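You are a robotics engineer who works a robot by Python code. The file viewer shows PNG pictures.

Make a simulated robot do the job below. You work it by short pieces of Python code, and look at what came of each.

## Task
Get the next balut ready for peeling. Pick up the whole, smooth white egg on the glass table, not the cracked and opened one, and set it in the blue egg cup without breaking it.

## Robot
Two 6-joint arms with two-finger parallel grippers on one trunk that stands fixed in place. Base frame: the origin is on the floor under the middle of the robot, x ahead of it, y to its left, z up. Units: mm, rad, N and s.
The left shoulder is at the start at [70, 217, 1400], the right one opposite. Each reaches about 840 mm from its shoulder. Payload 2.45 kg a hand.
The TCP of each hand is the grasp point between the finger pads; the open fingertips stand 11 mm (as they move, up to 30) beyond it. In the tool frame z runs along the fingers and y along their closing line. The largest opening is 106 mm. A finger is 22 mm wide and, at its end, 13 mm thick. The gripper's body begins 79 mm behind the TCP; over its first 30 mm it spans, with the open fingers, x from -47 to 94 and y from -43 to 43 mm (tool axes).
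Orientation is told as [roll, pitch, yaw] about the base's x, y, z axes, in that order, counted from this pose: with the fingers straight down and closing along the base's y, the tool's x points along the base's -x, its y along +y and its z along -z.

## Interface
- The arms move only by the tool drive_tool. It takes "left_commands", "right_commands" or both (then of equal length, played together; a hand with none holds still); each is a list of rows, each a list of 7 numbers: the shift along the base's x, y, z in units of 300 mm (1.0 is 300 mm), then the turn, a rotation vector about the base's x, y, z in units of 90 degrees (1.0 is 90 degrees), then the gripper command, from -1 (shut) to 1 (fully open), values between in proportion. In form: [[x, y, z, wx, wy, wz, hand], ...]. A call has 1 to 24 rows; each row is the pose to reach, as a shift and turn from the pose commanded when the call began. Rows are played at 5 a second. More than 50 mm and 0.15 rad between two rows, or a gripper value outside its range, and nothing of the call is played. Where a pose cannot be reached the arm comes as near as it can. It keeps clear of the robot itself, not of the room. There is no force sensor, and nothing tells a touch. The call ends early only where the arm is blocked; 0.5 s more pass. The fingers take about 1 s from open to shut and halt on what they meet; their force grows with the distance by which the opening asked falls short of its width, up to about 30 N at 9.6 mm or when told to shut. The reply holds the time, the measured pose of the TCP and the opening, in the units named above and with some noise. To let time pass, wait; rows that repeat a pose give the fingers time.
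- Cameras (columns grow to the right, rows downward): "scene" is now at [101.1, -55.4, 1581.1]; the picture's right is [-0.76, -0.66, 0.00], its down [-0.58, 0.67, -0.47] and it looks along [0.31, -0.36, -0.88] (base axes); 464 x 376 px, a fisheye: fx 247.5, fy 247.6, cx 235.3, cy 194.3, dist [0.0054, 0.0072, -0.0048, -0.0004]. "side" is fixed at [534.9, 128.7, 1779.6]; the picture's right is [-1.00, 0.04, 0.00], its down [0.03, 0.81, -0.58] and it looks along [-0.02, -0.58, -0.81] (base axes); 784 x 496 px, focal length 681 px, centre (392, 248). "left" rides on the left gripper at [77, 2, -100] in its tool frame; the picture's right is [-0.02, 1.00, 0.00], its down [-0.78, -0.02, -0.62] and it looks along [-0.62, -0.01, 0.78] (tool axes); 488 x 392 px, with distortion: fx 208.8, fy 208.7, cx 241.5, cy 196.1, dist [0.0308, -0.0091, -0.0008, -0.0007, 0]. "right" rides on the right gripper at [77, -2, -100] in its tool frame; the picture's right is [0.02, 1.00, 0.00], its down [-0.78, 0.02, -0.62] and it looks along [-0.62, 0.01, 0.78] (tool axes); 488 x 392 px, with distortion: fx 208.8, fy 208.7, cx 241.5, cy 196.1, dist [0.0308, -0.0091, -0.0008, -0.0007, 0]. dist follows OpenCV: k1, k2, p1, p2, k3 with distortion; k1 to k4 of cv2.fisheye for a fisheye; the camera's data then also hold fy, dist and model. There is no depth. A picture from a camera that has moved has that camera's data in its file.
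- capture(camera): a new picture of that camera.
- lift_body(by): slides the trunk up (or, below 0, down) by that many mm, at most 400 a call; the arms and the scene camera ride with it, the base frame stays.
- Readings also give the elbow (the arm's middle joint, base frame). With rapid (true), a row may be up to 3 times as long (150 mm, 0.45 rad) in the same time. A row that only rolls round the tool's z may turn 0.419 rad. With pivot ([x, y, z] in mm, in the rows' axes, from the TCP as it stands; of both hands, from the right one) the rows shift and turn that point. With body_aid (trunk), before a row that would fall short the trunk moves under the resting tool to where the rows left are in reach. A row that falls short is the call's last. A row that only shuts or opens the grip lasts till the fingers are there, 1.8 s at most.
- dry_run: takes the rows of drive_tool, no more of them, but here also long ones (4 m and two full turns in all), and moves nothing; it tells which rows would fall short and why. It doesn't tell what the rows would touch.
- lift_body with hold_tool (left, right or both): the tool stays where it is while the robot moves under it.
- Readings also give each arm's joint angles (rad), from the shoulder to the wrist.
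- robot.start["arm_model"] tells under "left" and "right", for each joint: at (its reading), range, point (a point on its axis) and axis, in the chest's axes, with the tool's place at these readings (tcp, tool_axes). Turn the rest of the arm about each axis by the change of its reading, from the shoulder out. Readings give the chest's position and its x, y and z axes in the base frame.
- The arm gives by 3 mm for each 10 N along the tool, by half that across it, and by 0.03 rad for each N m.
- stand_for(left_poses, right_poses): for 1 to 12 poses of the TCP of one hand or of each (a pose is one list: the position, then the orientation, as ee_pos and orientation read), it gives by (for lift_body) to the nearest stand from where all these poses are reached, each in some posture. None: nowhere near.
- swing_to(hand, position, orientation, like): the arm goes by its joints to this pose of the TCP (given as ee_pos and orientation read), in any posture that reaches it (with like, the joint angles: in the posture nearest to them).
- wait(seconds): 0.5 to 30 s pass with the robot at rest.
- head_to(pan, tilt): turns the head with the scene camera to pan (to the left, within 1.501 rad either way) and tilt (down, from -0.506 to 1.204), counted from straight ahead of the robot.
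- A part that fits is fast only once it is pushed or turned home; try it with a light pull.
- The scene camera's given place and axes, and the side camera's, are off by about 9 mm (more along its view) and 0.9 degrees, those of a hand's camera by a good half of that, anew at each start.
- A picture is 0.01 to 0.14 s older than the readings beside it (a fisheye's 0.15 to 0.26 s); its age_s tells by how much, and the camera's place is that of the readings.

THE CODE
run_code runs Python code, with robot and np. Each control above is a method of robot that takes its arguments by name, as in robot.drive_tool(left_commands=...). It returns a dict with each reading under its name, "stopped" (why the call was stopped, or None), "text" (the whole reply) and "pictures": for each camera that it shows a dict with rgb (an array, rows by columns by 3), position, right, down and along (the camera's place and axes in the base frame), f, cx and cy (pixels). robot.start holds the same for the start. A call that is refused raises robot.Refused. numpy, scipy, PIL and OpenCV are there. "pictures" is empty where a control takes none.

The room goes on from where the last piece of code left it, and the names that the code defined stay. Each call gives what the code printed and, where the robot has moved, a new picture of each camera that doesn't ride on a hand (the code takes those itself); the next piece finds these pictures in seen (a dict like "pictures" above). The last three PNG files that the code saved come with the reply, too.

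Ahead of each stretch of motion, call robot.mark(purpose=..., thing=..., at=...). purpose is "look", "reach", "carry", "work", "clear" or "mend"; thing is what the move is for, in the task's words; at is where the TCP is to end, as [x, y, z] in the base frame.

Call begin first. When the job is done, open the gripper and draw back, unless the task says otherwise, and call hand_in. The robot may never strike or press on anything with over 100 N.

Request:
begin()

```text
The code runs in /workdir/runs/start0.
clock: 0.0
left_ee_pos: [641.4, 215.8, 1064.3]
left_orientation: [0.001, 0.001, 0.0]
left_grip_width: 106.1
left_joint angles: [0.876, 0.0, 0.0, 0.944, 0.0, -1.819, -0.002]
left_elbow: [317.5, 215.4, 1232.2]
right_ee_pos: [367.2, -481.8, 988.2]
right_orientation: [0.002, 0.001, -0.001]
right_grip_width: 105.9
right_joint angles: [-0.552, 1.532, 0.0, 1.768, 1.414, -1.037, 0.229]
right_elbow: [89.1, -514.9, 1374.9]
trunk travel left (down, up): [-872.0, 68.0]
chest position: [3.8, -2.1, 1399.0]
chest axes: [[1.0, 0.0, -0.003], [0.0, 1.0, 0.0013], [0.003, -0.0013, 1.0]]
head pan, tilt: [-0.855, 1.079]
at 0 s; pictures: scene, side
```

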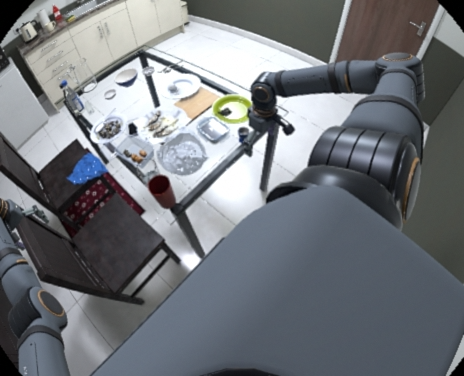

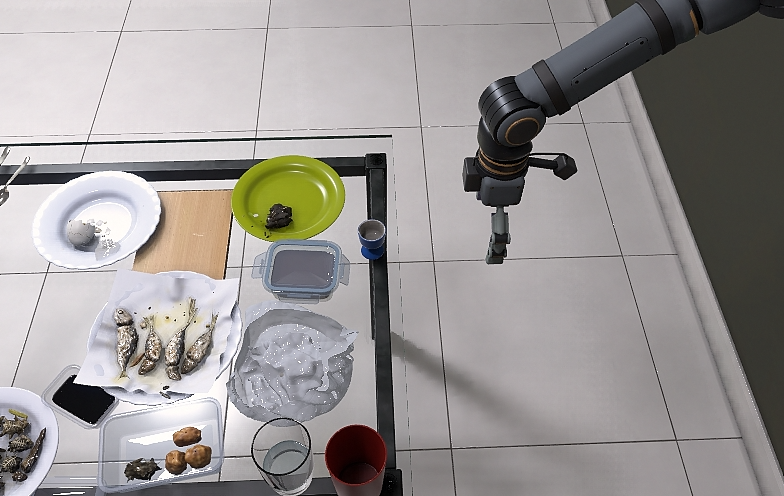

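```python
from PIL import Image
import cv2, pprint
st=robot.start
print({k:(v if k!='pictures' else list(v.keys())) for k,v in st.items() if k not in ('text',)})
for n,p in st['pictures'].items():
    print(n,{k:v for k,v in p.items() if k!='rgb'})
def save(p,name,s=2,box=None):
    im=Image.fromarray(p['rgb'] if isinstance(p,dict) else p)
    if box: im=im.crop(box)
    im=im.resize((int(im.width*s),int(im.height*s)),Image.BICUBIC); im.save(name)
save(st['pictures']['scene'],'scene.png',5,(40,30,300,230))
r=robot.capture(camera='right'); print(r.keys())
pr=r['pictures']['right']; save(pr,'right.png',2)
pl=robot.capture(camera='left')['pictures']['left']; save(pl,'left.png',2)
```

```text
{'stopped': None, 'clock': 0.0, 'left_ee_pos': [641.4, 215.8, 1064.3], 'left_orientation': [0.001, 0.001, 0.0], 'left_grip_width': 106.1, 'left_joint angles': [0.876, 0.0, 0.0, 0.944, 0.0, -1.819, -0.002], 'left_elbow': [317.5, 215.4, 1232.2], 'right_ee_pos': [367.2, -481.8, 988.2], 'right_orientation': [0.002, 0.001, -0.001], 'right_grip_width': 105.9, 'right_joint angles': [-0.552, 1.532, 0.0, 1.768, 1.414, -1.037, 0.229], 'right_elbow': [89.1, -514.9, 1374.9], 'trunk travel left (down, up)': [-872.0, 68.0], 'chest position': [3.8, -2.1, 1399.0], 'chest axes': [[1.0, 0.0, -0.003], [0.0, 1.0, 0.0013], [0.003, -0.0013, 1.0]], 'head pan, tilt': [-0.855, 1.079], 'pictures': ['scene', 'right', 'left', 'side'], 'arm_model': {'left': {'at': [0.87633, 0.00035, 0.0, 0.94352, 0.0, -1.81793, -0.00105], 'range': [[-1.15192, 2.96706], [-0.40143, 2.56563], [0.0, 0.0], [0.03491, 2.51327], [-2.86234, 2.86234], [-2.00713, 0.95993], [-3.00197, 3.00197]], 'point': [[65.8, 149.5, 0.5], [65.8, 218.5, 0.4], [134.6, 218.5, -56.6], [313.9, 218.4, -166.6], [421.2, 218.4, -169.5], [633.5, 218.5, -114.9], [633.8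, 218.5, -169.9]], 'axis': [[0.0, -1.0, 0.0013], [0.6377, 0.001, 0.7703], [0.0, 0.0, 0.0], [0.0003, -1.0, 0.001], [-0.9684, -0.0005, -0.2494], [0.0003, -1.0, 0.0011], [-0.005, 0.0011, 1.0]], 'slides': [False, False, False, False, False, False, False], 'tcp': [634.6, 218.3, -331.9], 'tool_axes': [[-1.0, 0.0008, -0.005], [0.0008, 1.0, -0.0011], [0.005, -0.0011, -1.0]]}, 'right': {'at': [-0.55205, 1.53222, 0.0, 1.76715, 1.41337, -1.03655, 0.22864], 'range': [[-1.15192, 2.96706], [-0.40143, 2.56563], [0.0, 0.0], [0.03491, 2.51327], [-2.86234, 2.86234], [-2.00713, 0.95993], [-3.00197, 3.00197]], 'point': [[65.8, -145.8, 0.8], [65.8, -214.9, 0.9], [64.0, -304.1, -1.9], [85.0, -512.3, -23.9], [176.1, -521.2, -80.0], [360.4, -478.6, -190.9], [360.6, -478.7, -245.9]], 'axis': [[0.0, -1.0, 0.0013], [-0.853, 0.0007, 0.5219], [0.0, 0.0, 0.0], [0.5215, -0.0375, 0.8524], [0.8405, 0.1943, -0.5057], [0.2267, -0.974, 0.0025], [0.0045, -0.0015, -1.0]], 'slides': [False, False, False, False, False, False, False], 'tcp': [361.3, -478.9, -407.9], 'tool_axes': [[-1.0, 0.0, -0.0045], [0.0, 1.0, -0.0015], [0.0045, -0.0015, -1.0]]}}}
scene {'position': array([ 101.1,  -55.4, 1581.1]), 'right': array([-0.7551, -0.6556,  0.0014]), 'down': array([-0.579 ,  0.666 , -0.4704]), 'along': array([ 0.3074, -0.356 , -0.8825]), 'f': 247.5, 'cx': 235.3, 'cy': 194.3, 'fy': 247.6, 'dist': array([ 0.0054,  0.0072, -0.0048, -0.0004]), 'model': 'fisheye', 'age_s': 0.243}
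right {'position': array([ 291.1, -484. , 1088.3]), 'right': array([-0.0225,  0.9998,  0.0011]), 'down': array([0.7845, 0.0169, 0.6199]), 'along': array([ 0.6198,  0.0148, -0.7846]), 'f': 208.8, 'cx': 241.5, 'cy': 196.1, 'fy': 208.7, 'dist': array([ 0.0308, -0.0091, -0.0008, -0.0007,  0.    ]), 'model': 'radial', 'age_s': 0.038}
left {'position': array([ 563.8,  216.9, 1163.1]), 'right': array([0.0219, 0.9997, 0.002 ]), 'down': array([ 0.7833, -0.0185,  0.6215]), 'along': array([ 0.6213, -0.012 , -0.7835]), 'f': 208.8, 'cx': 241.5, 'cy': 196.1, 'fy': 208.7, 'dist': array([ 0.0308, -0.0091, -0.0008, -0.0007,  0.    ]), 'model': 'radial', 'age_s': 0.042}
side {'position': array([ 534.9,  128.7, 1779.6]), 'right': array([-0.9993,  0.0365,  0.    ]), 'down': array([ 0.0297,  0.8119, -0.583 ]), 'along': array([-0.0213, -0.5826, -0.8124]), 'f': 681.4, 'cx': 392.0, 'cy': 248.0, 'age_s': 0.096}
dict_keys(['stopped', 'text', 'taken', 'pictures'])
at 0 s; pictures: scene.png, right.png, left.png
```

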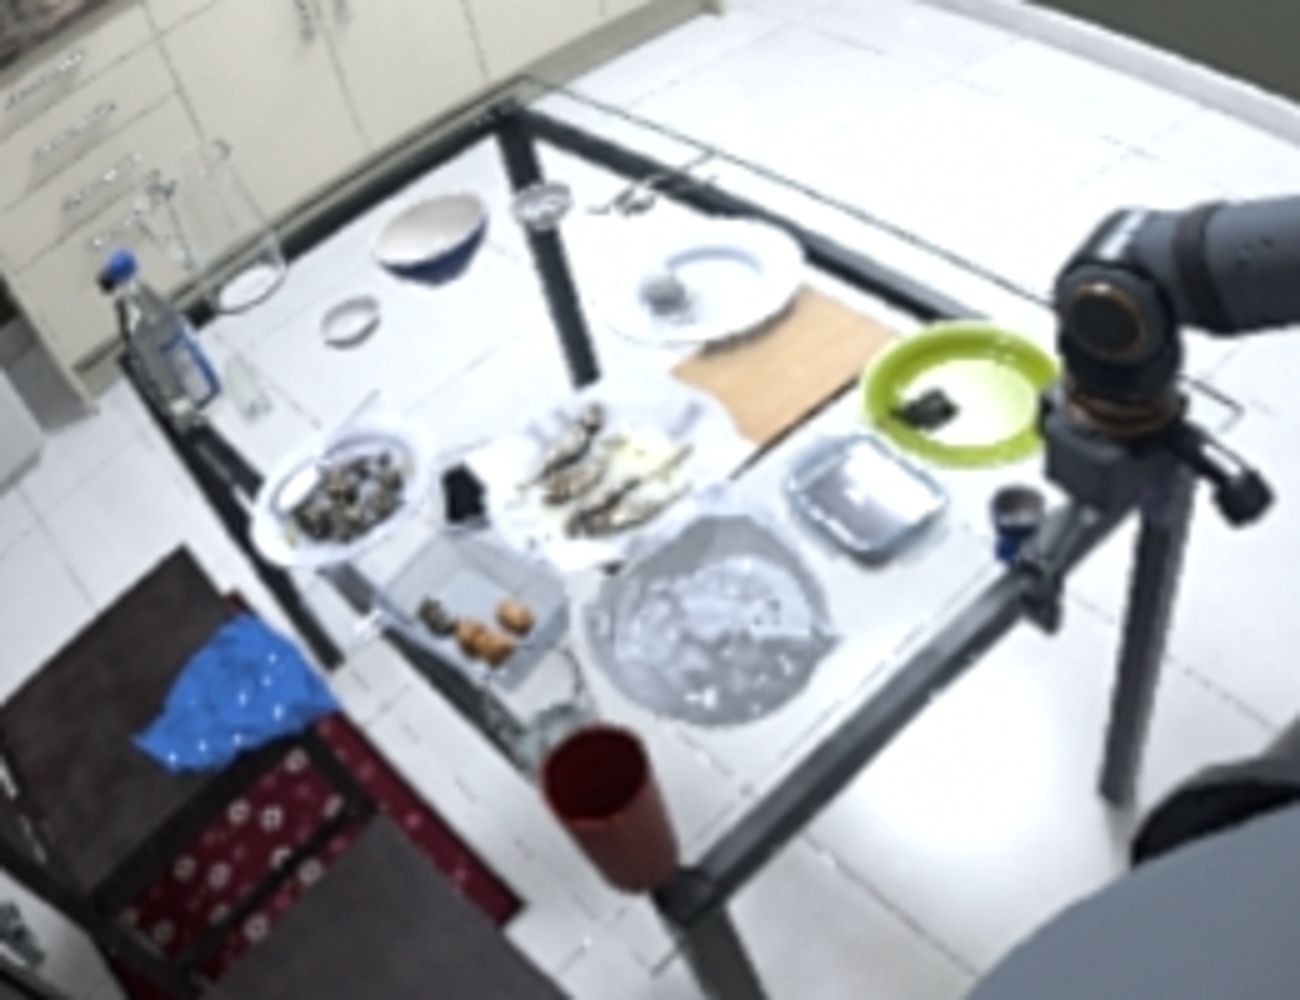

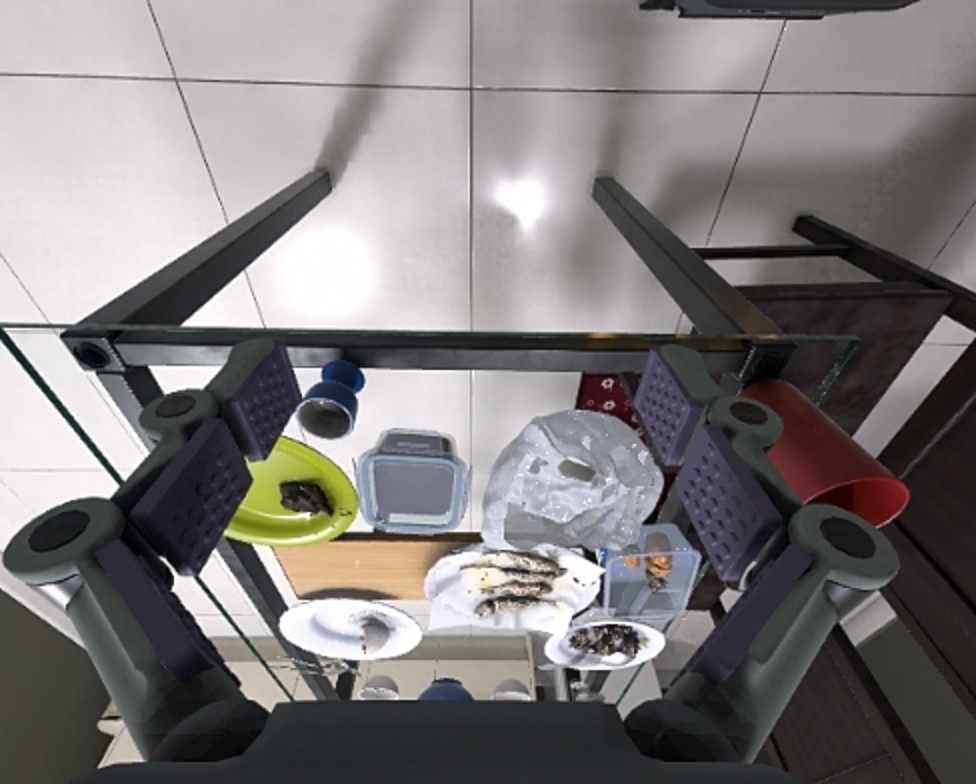

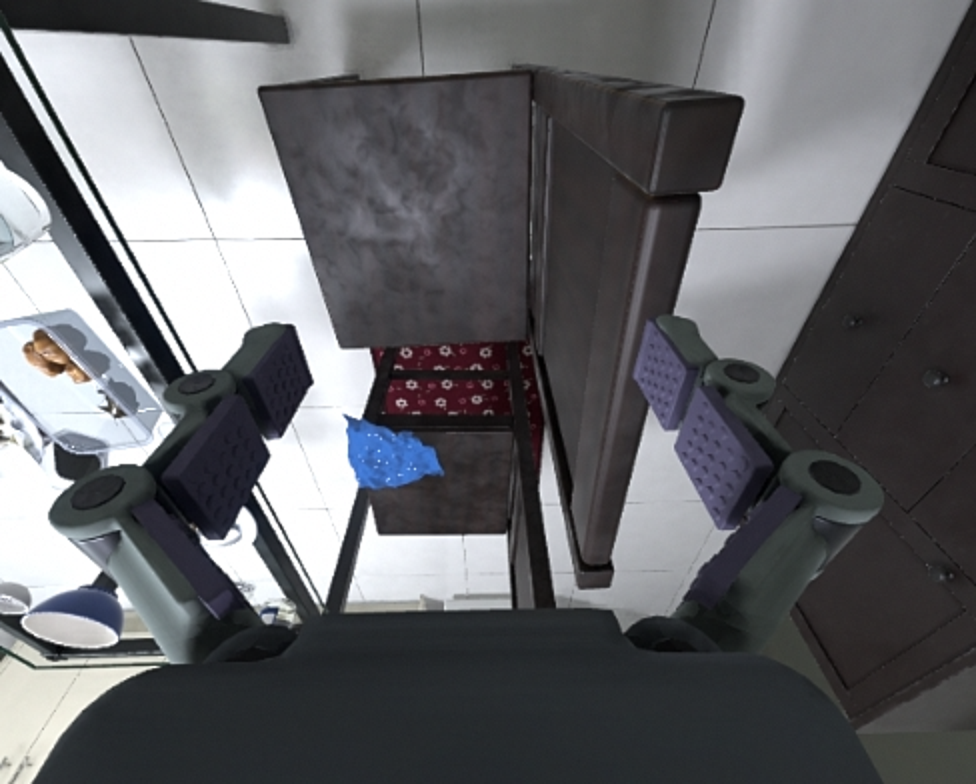

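```python
ps=robot.capture(camera='side')['pictures']['side']
save(ps,'side1.png',6,(0,130,200,290))
save(ps,'side2.png',5,(200,130,420,330))
save(pr,'right.png',6,(120,160,350,360))
```

```text
at 0 s; pictures: side1.png, side2.png, right.png
```

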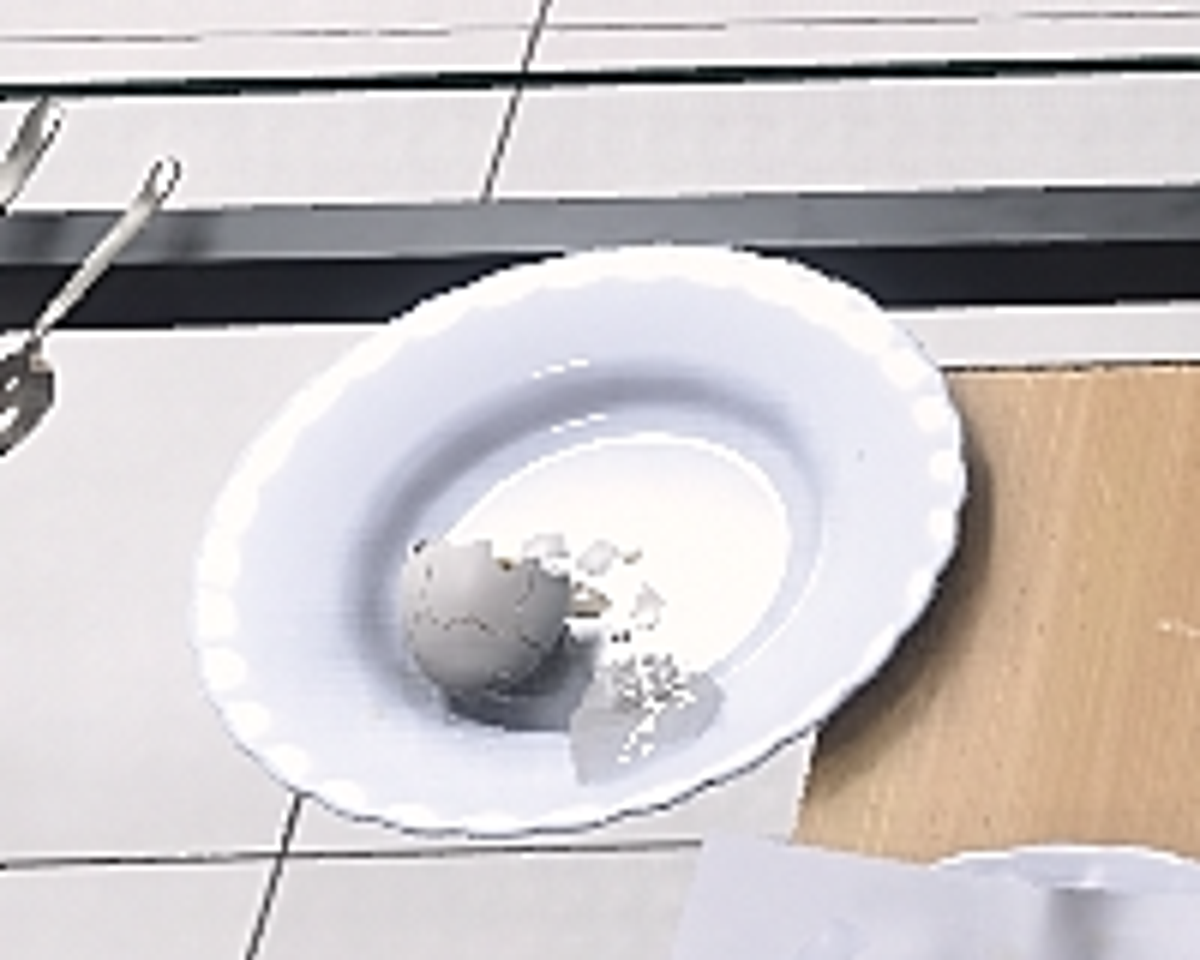

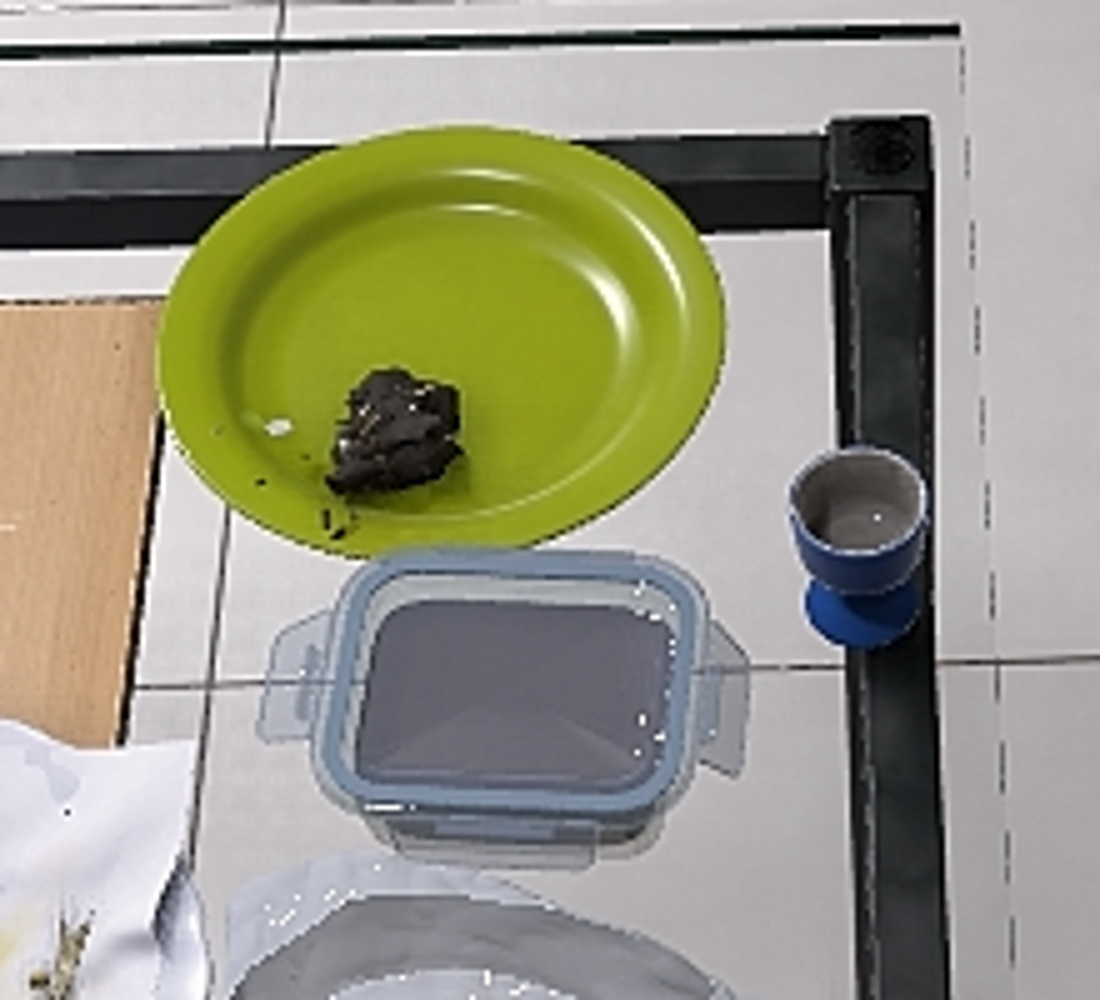

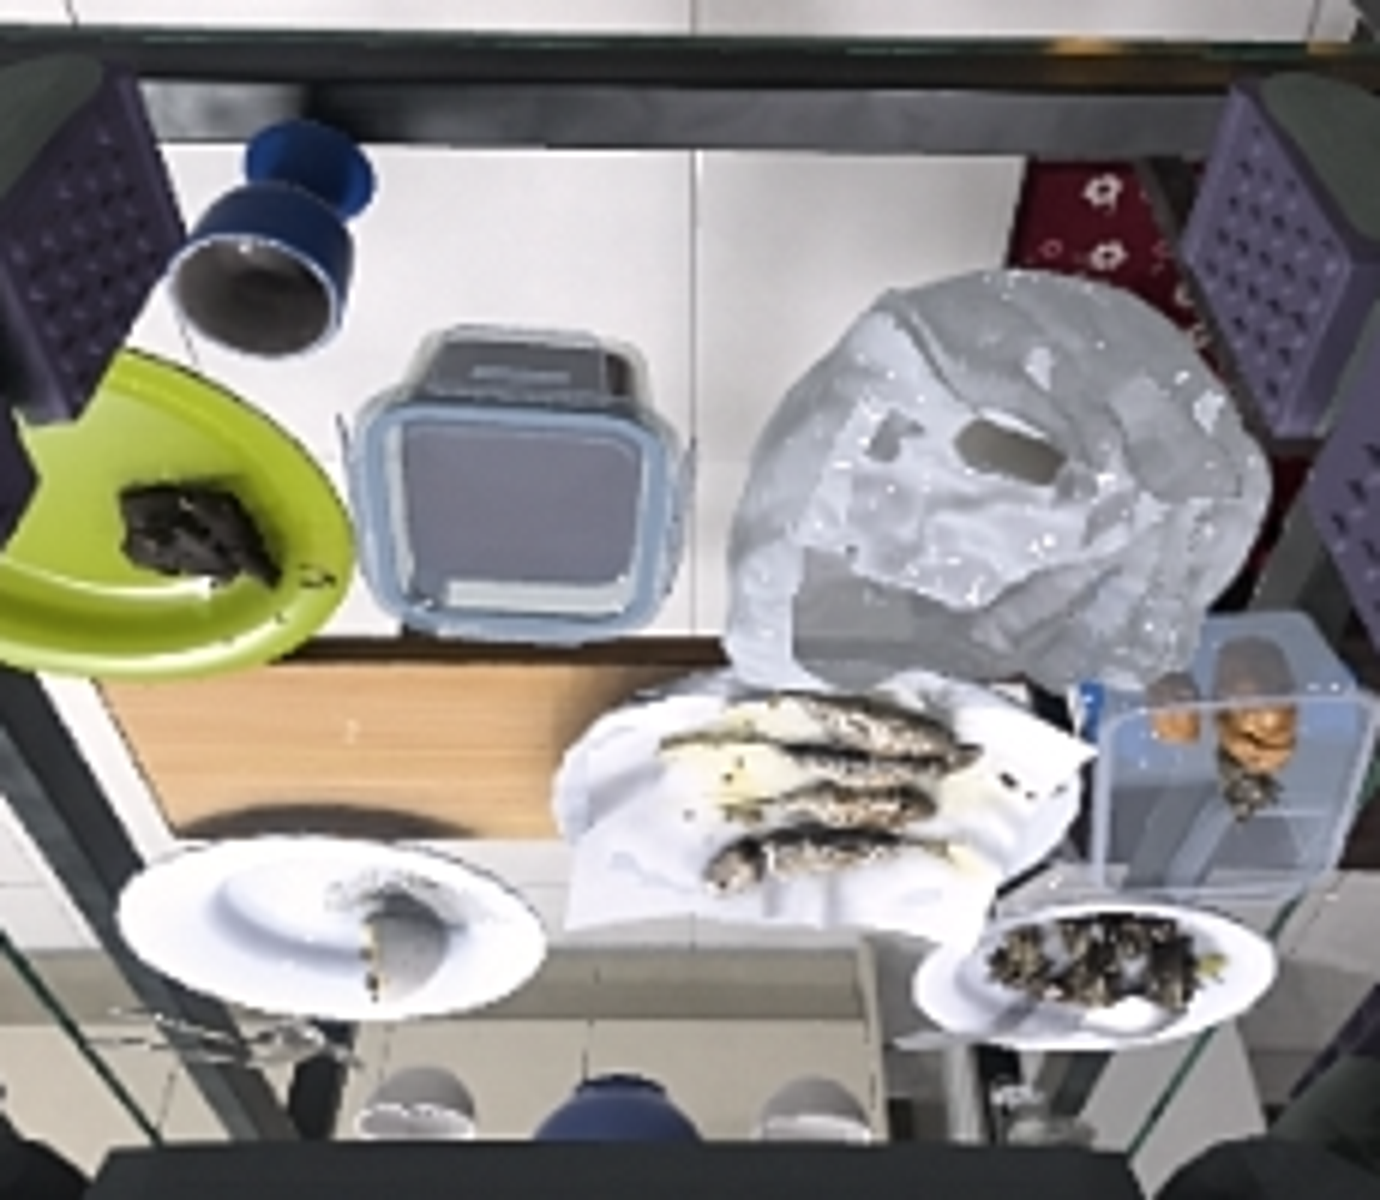

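```python
save(ps,'side1.png',5,(200,280,420,496))
save(ps,'side2.png',5,(0,260,240,496))
pc=robot.capture(camera='scene')['pictures']['scene']
save(pc,'scene.png',9,(50,35,200,160))
```

```text
at 0 s; pictures: side1.png, side2.png, scene.png
```

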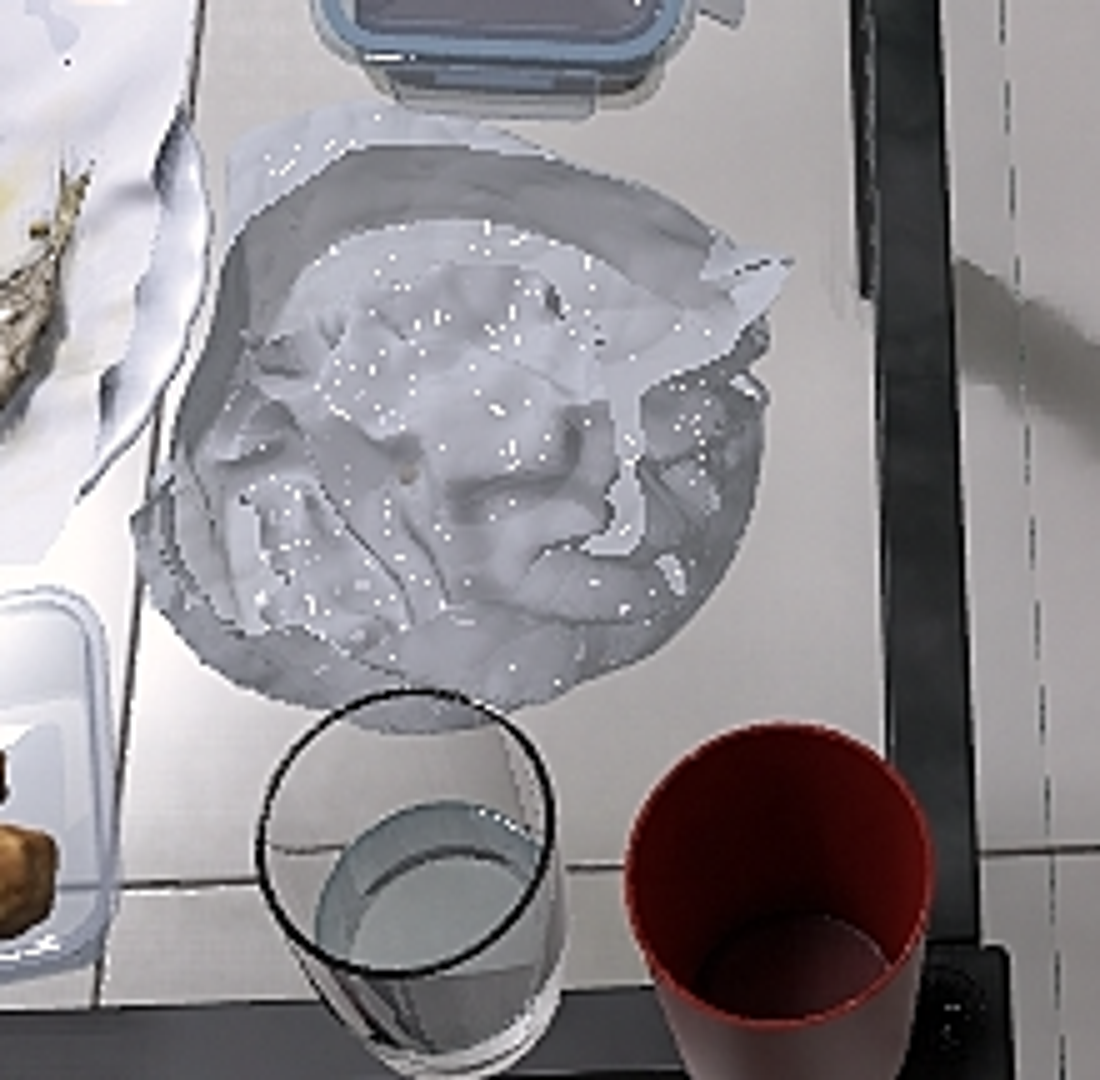

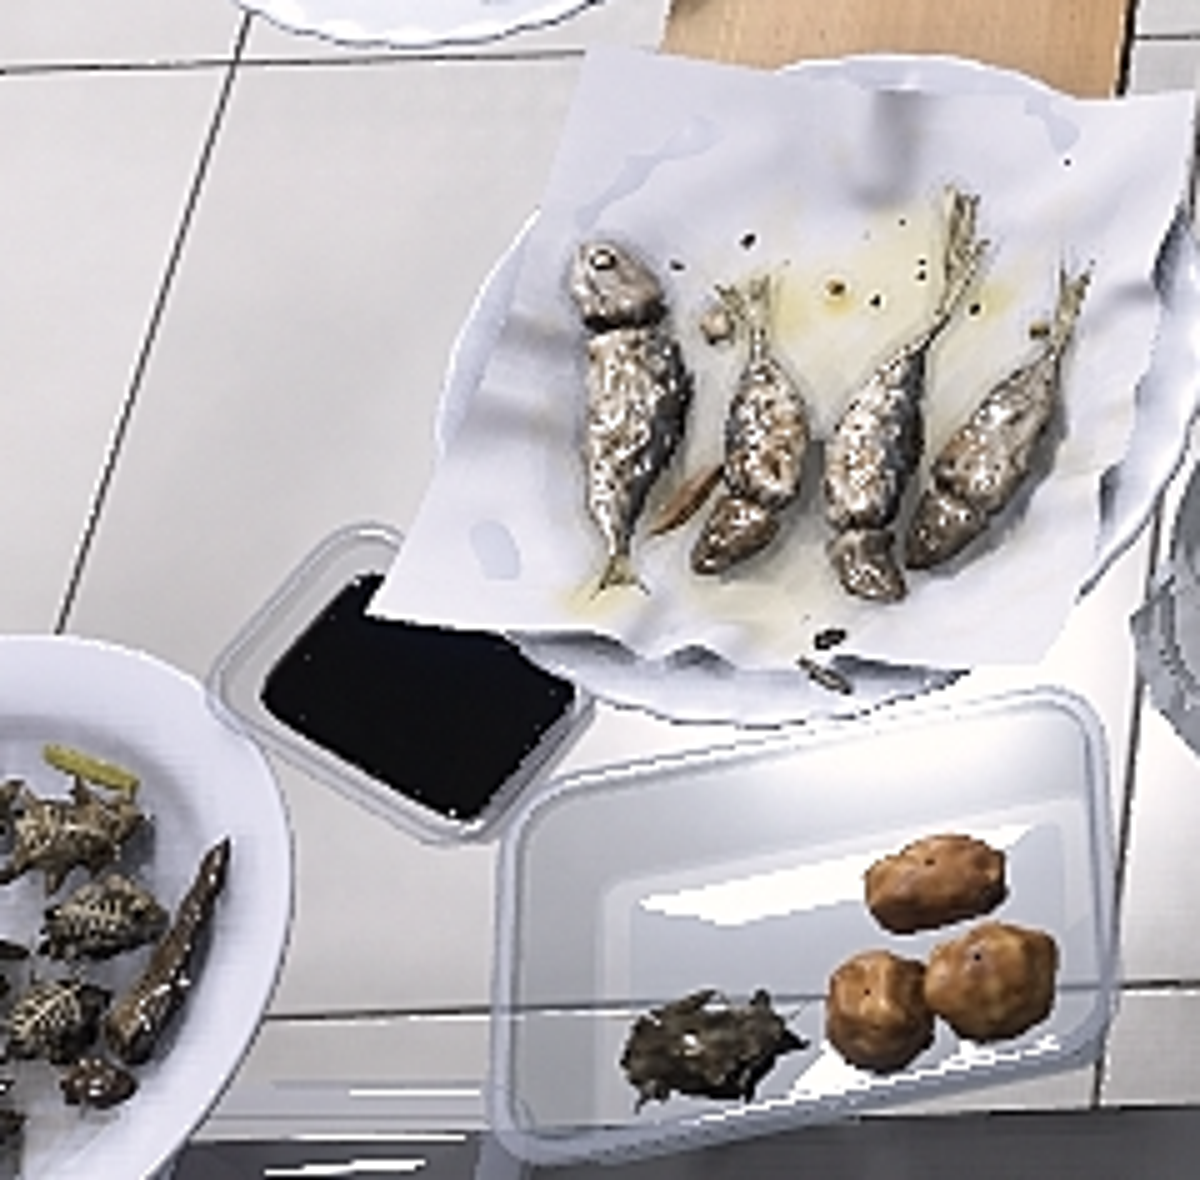

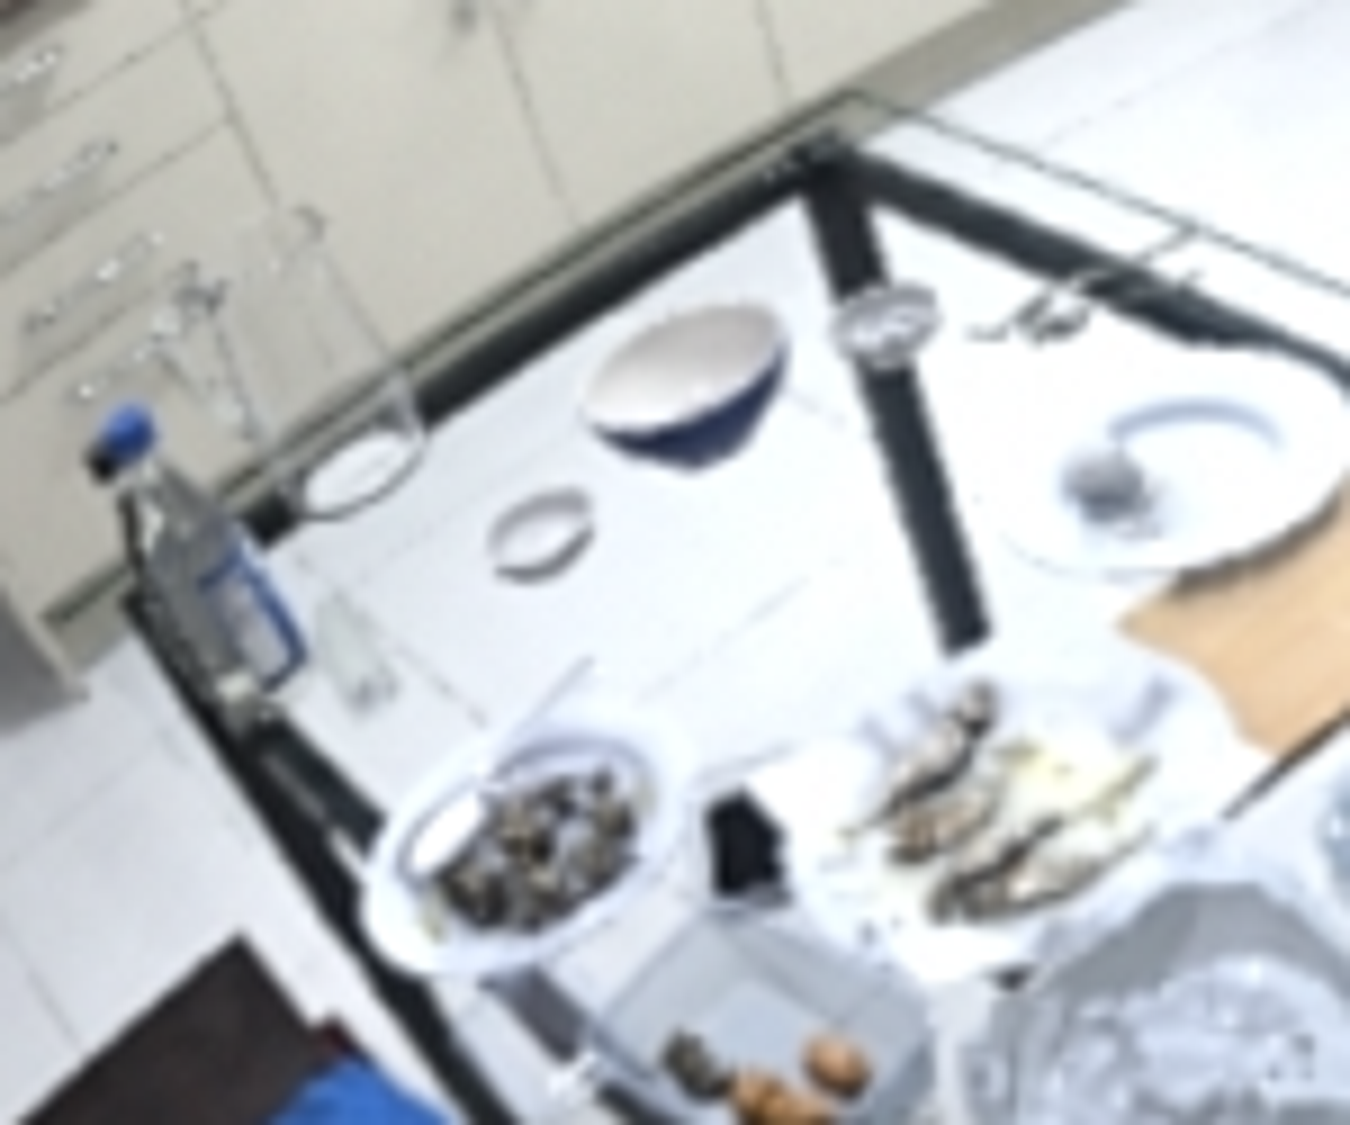

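```python
def ray(p,u,v):
    u=float(u);v=float(v)
    fx=p['f'];fy=p.get('fy',fx)
    K=np.array([[fx,0,p['cx']],[0,fy,p['cy']],[0,0,1.]])
    m=p.get('model')
    if m=='fisheye':
        x,y=cv2.fisheye.undistortPoints(np.array([[[u,v]]]),K,np.array(p['dist'],float))[0,0]
    elif m=='radial':
        x,y=cv2.undistortPointsIter(np.array([[[u,v]]]),K,np.array(p['dist'],float),None,None,(3,100,1e-9))[0,0]
    else: x,y=(u-p['cx'])/fx,(v-p['cy'])/fy
    d=x*p['right']+y*p['down']+p['along']
    return np.array(p['position'],float),d/np.linalg.norm(d)
def proj(p,P):
    P=np.atleast_2d(np.array(P,float))-p['position']
    X=P@p['right'];Y=P@p['down'];Z=P@p['along']
    fx=p['f'];fy=p.get('fy',fx);m=p.get('model')
    if m=='fisheye':
        r=np.hypot(X,Y);t=np.arctan2(r,Z);k=p['dist']
        td=t*(1+k[0]*t**2+k[1]*t**4+k[2]*t**6+k[3]*t**8)
        x=X/r*td;y=Y/r*td
    else:
        Z=np.where(Z<1,1,Z);x=X/Z;y=Y/Z
        if m=='radial':
            k1,k2,p1,p2,k3=p['dist'];r2=x*x+y*y
            g=np.where(r2>4,10,1+k1*r2+k2*r2**2+k3*r2**3)
            x,y=x*g+2*p1*x*y+p2*(r2+2*x*x),y*g+p1*(r2+2*y*y)+2*p2*x*y
    return np.stack([fx*x+p['cx'],fy*y+p['cy']],-1)
def tri(obs):
    A=np.zeros((3,3));b=np.zeros(3);R=[ray(*o) for o in obs]
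    for o,d in R:
        M=np.eye(3)-np.outer(d,d);A+=M;b+=M@o
    P=np.linalg.solve(A,b)
    return P,[round(float(np.linalg.norm(np.cross(P-o,d))),1) for o,d in R]
def onz(p,u,v,z):
    o,d=ray(p,u,v);return o+d*(z-o[2])/d[2]
print('cup rim',tri([(ps,200+860/5,130+500/5),(pr,120+255/6,160+295/6),(pc,40+1018/5,30+503/5)]))
print('cup foot',tri([(ps,200+862/5,130+605/5),(pr,120+311/6,160+168/6)]))
print('corner post',tri([(ps,200+885/5,130+153/5),(pr,91/2,353/2)]))
print('cracked',tri([(ps,485/6,130+615/6),(pr,120+405/6,160+950/6),(pc,40+663/5,30+292/5)]))
def top(p,z,x0,x1,y0,y1,s=1):
    xs=np.arange(x1,x0,-1/s);ys=np.arange(y1,y0,-1/s)
    X,Y=np.meshgrid(xs,ys,indexing='ij')
    uv=proj(p,np.stack([X.ravel(),Y.ravel(),np.full(X.size,z)],-1)).reshape(*X.shape,2).astype(np.float32)
    return cv2.remap(p['rgb'],uv[...,0],uv[...,1],cv2.INTER_CUBIC)
for n,p in (('side',ps),('scene',pc),('right',pr)):
    Image.fromarray(top(p,755,450,1250,-950,0,1.2)).save(n+'_top.png')
```

```text
cup rim (array([ 544.17551078, -617.40672802,  806.16586232]), [5.6, 3.0, 3.0])
cup foot (array([ 546.0450553 , -617.29009567,  738.55380171]), [4.3, 4.3])
corner post (array([ 529.42356357, -856.68500148,  732.36603091]), [6.8, 6.8])
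cracked (array([1077.24805408, -652.13961493,  770.96329293]), [5.8, 7.4, 11.4])
at 0 s; pictures: side_top.png, scene_top.png, right_top.png
```

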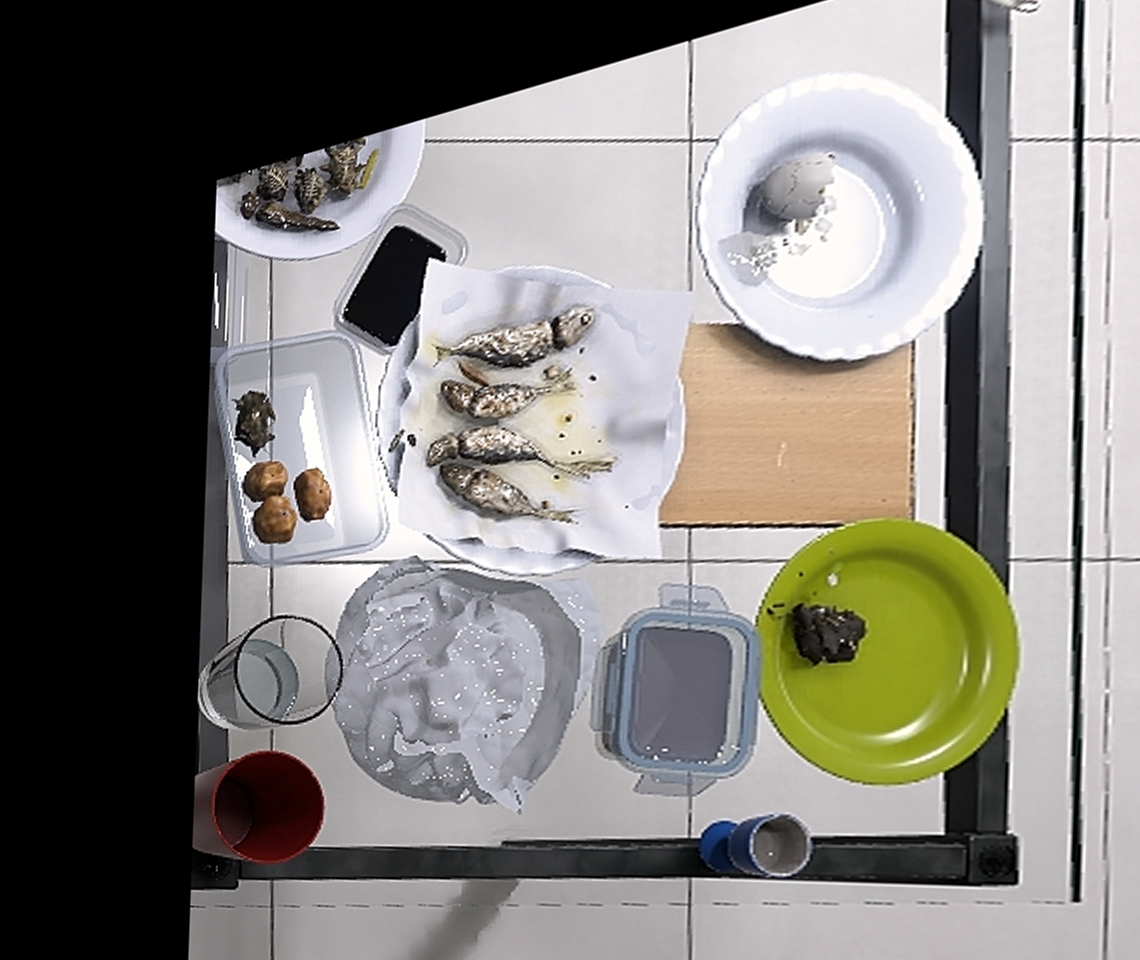

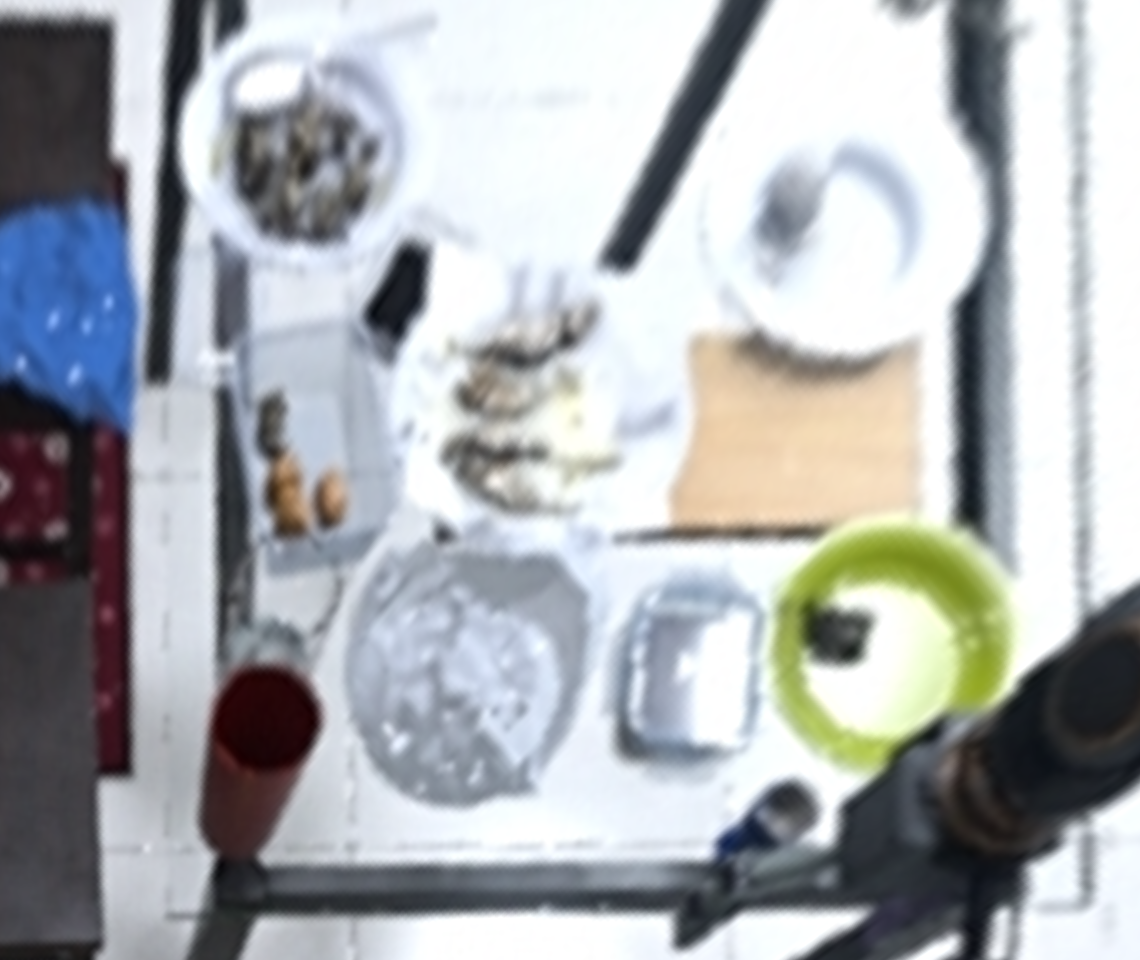

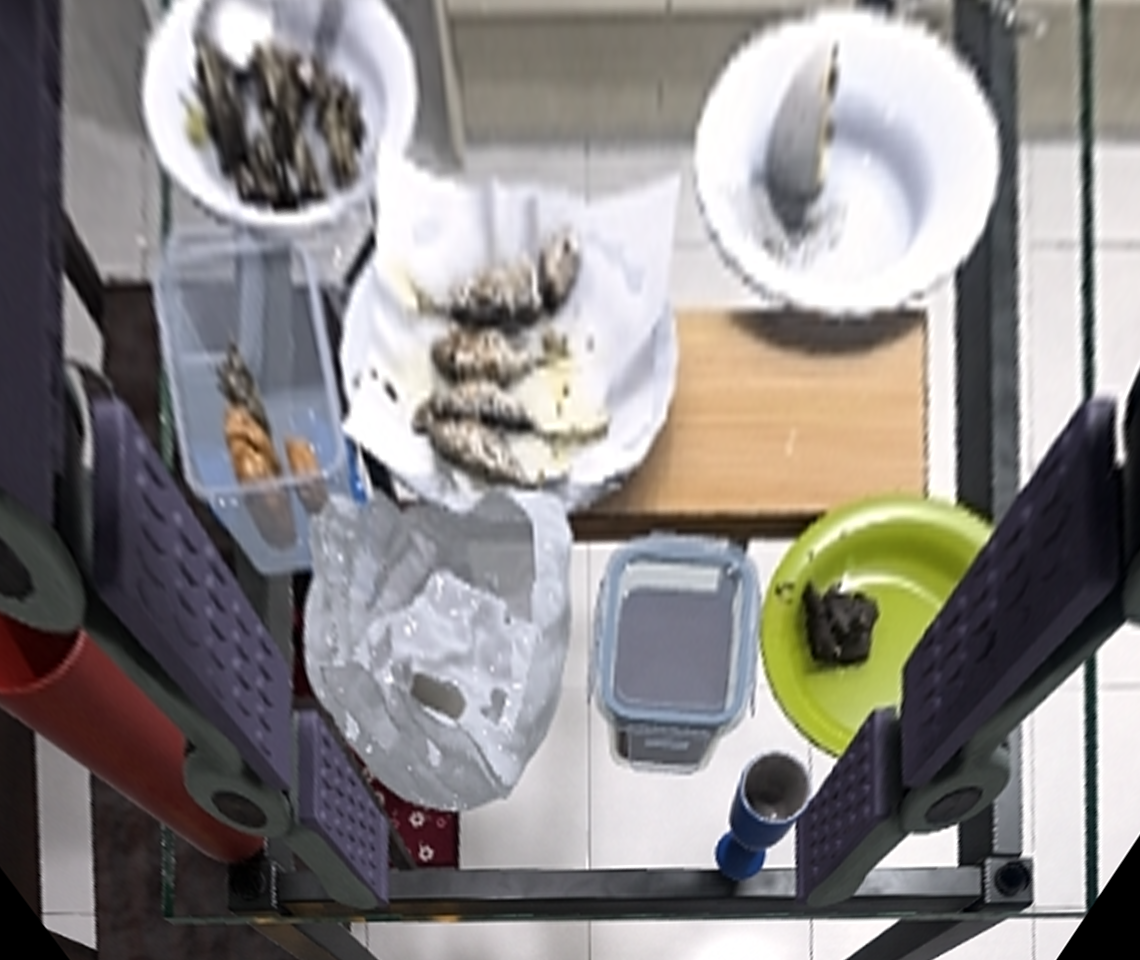

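```python
def avg(cam,n=8):
    L=[robot.capture(camera=cam)['pictures'][cam] for i in range(n)]
    p=dict(L[-1]);p['f32']=np.mean([q['rgb'].astype(np.float32) for q in L],0);p['rgb']=p['f32'].round().astype(np.uint8)
    return p
ps=avg('side');pr=avg('right');pc=avg('scene')
def enh(p,box,s,lo,hi,name):
    a=p['f32'][box[1]:box[3],box[0]:box[2]]
    a=cv2.resize(a,None,fx=s,fy=s,interpolation=cv2.INTER_CUBIC)
    Image.fromarray(np.clip((a-lo)/(hi-lo)*255,0,255).astype(np.uint8)).save(name)
enh(ps,(215,290,375,435),8,110,230,'a.png')
enh(pr,(230,195,345,290),11,90,240,'b.png')
enh(pc,(148,122,220,185),16,110,255,'c.png')
```

```text
at 0 s; pictures: a.png, b.png, c.png
```

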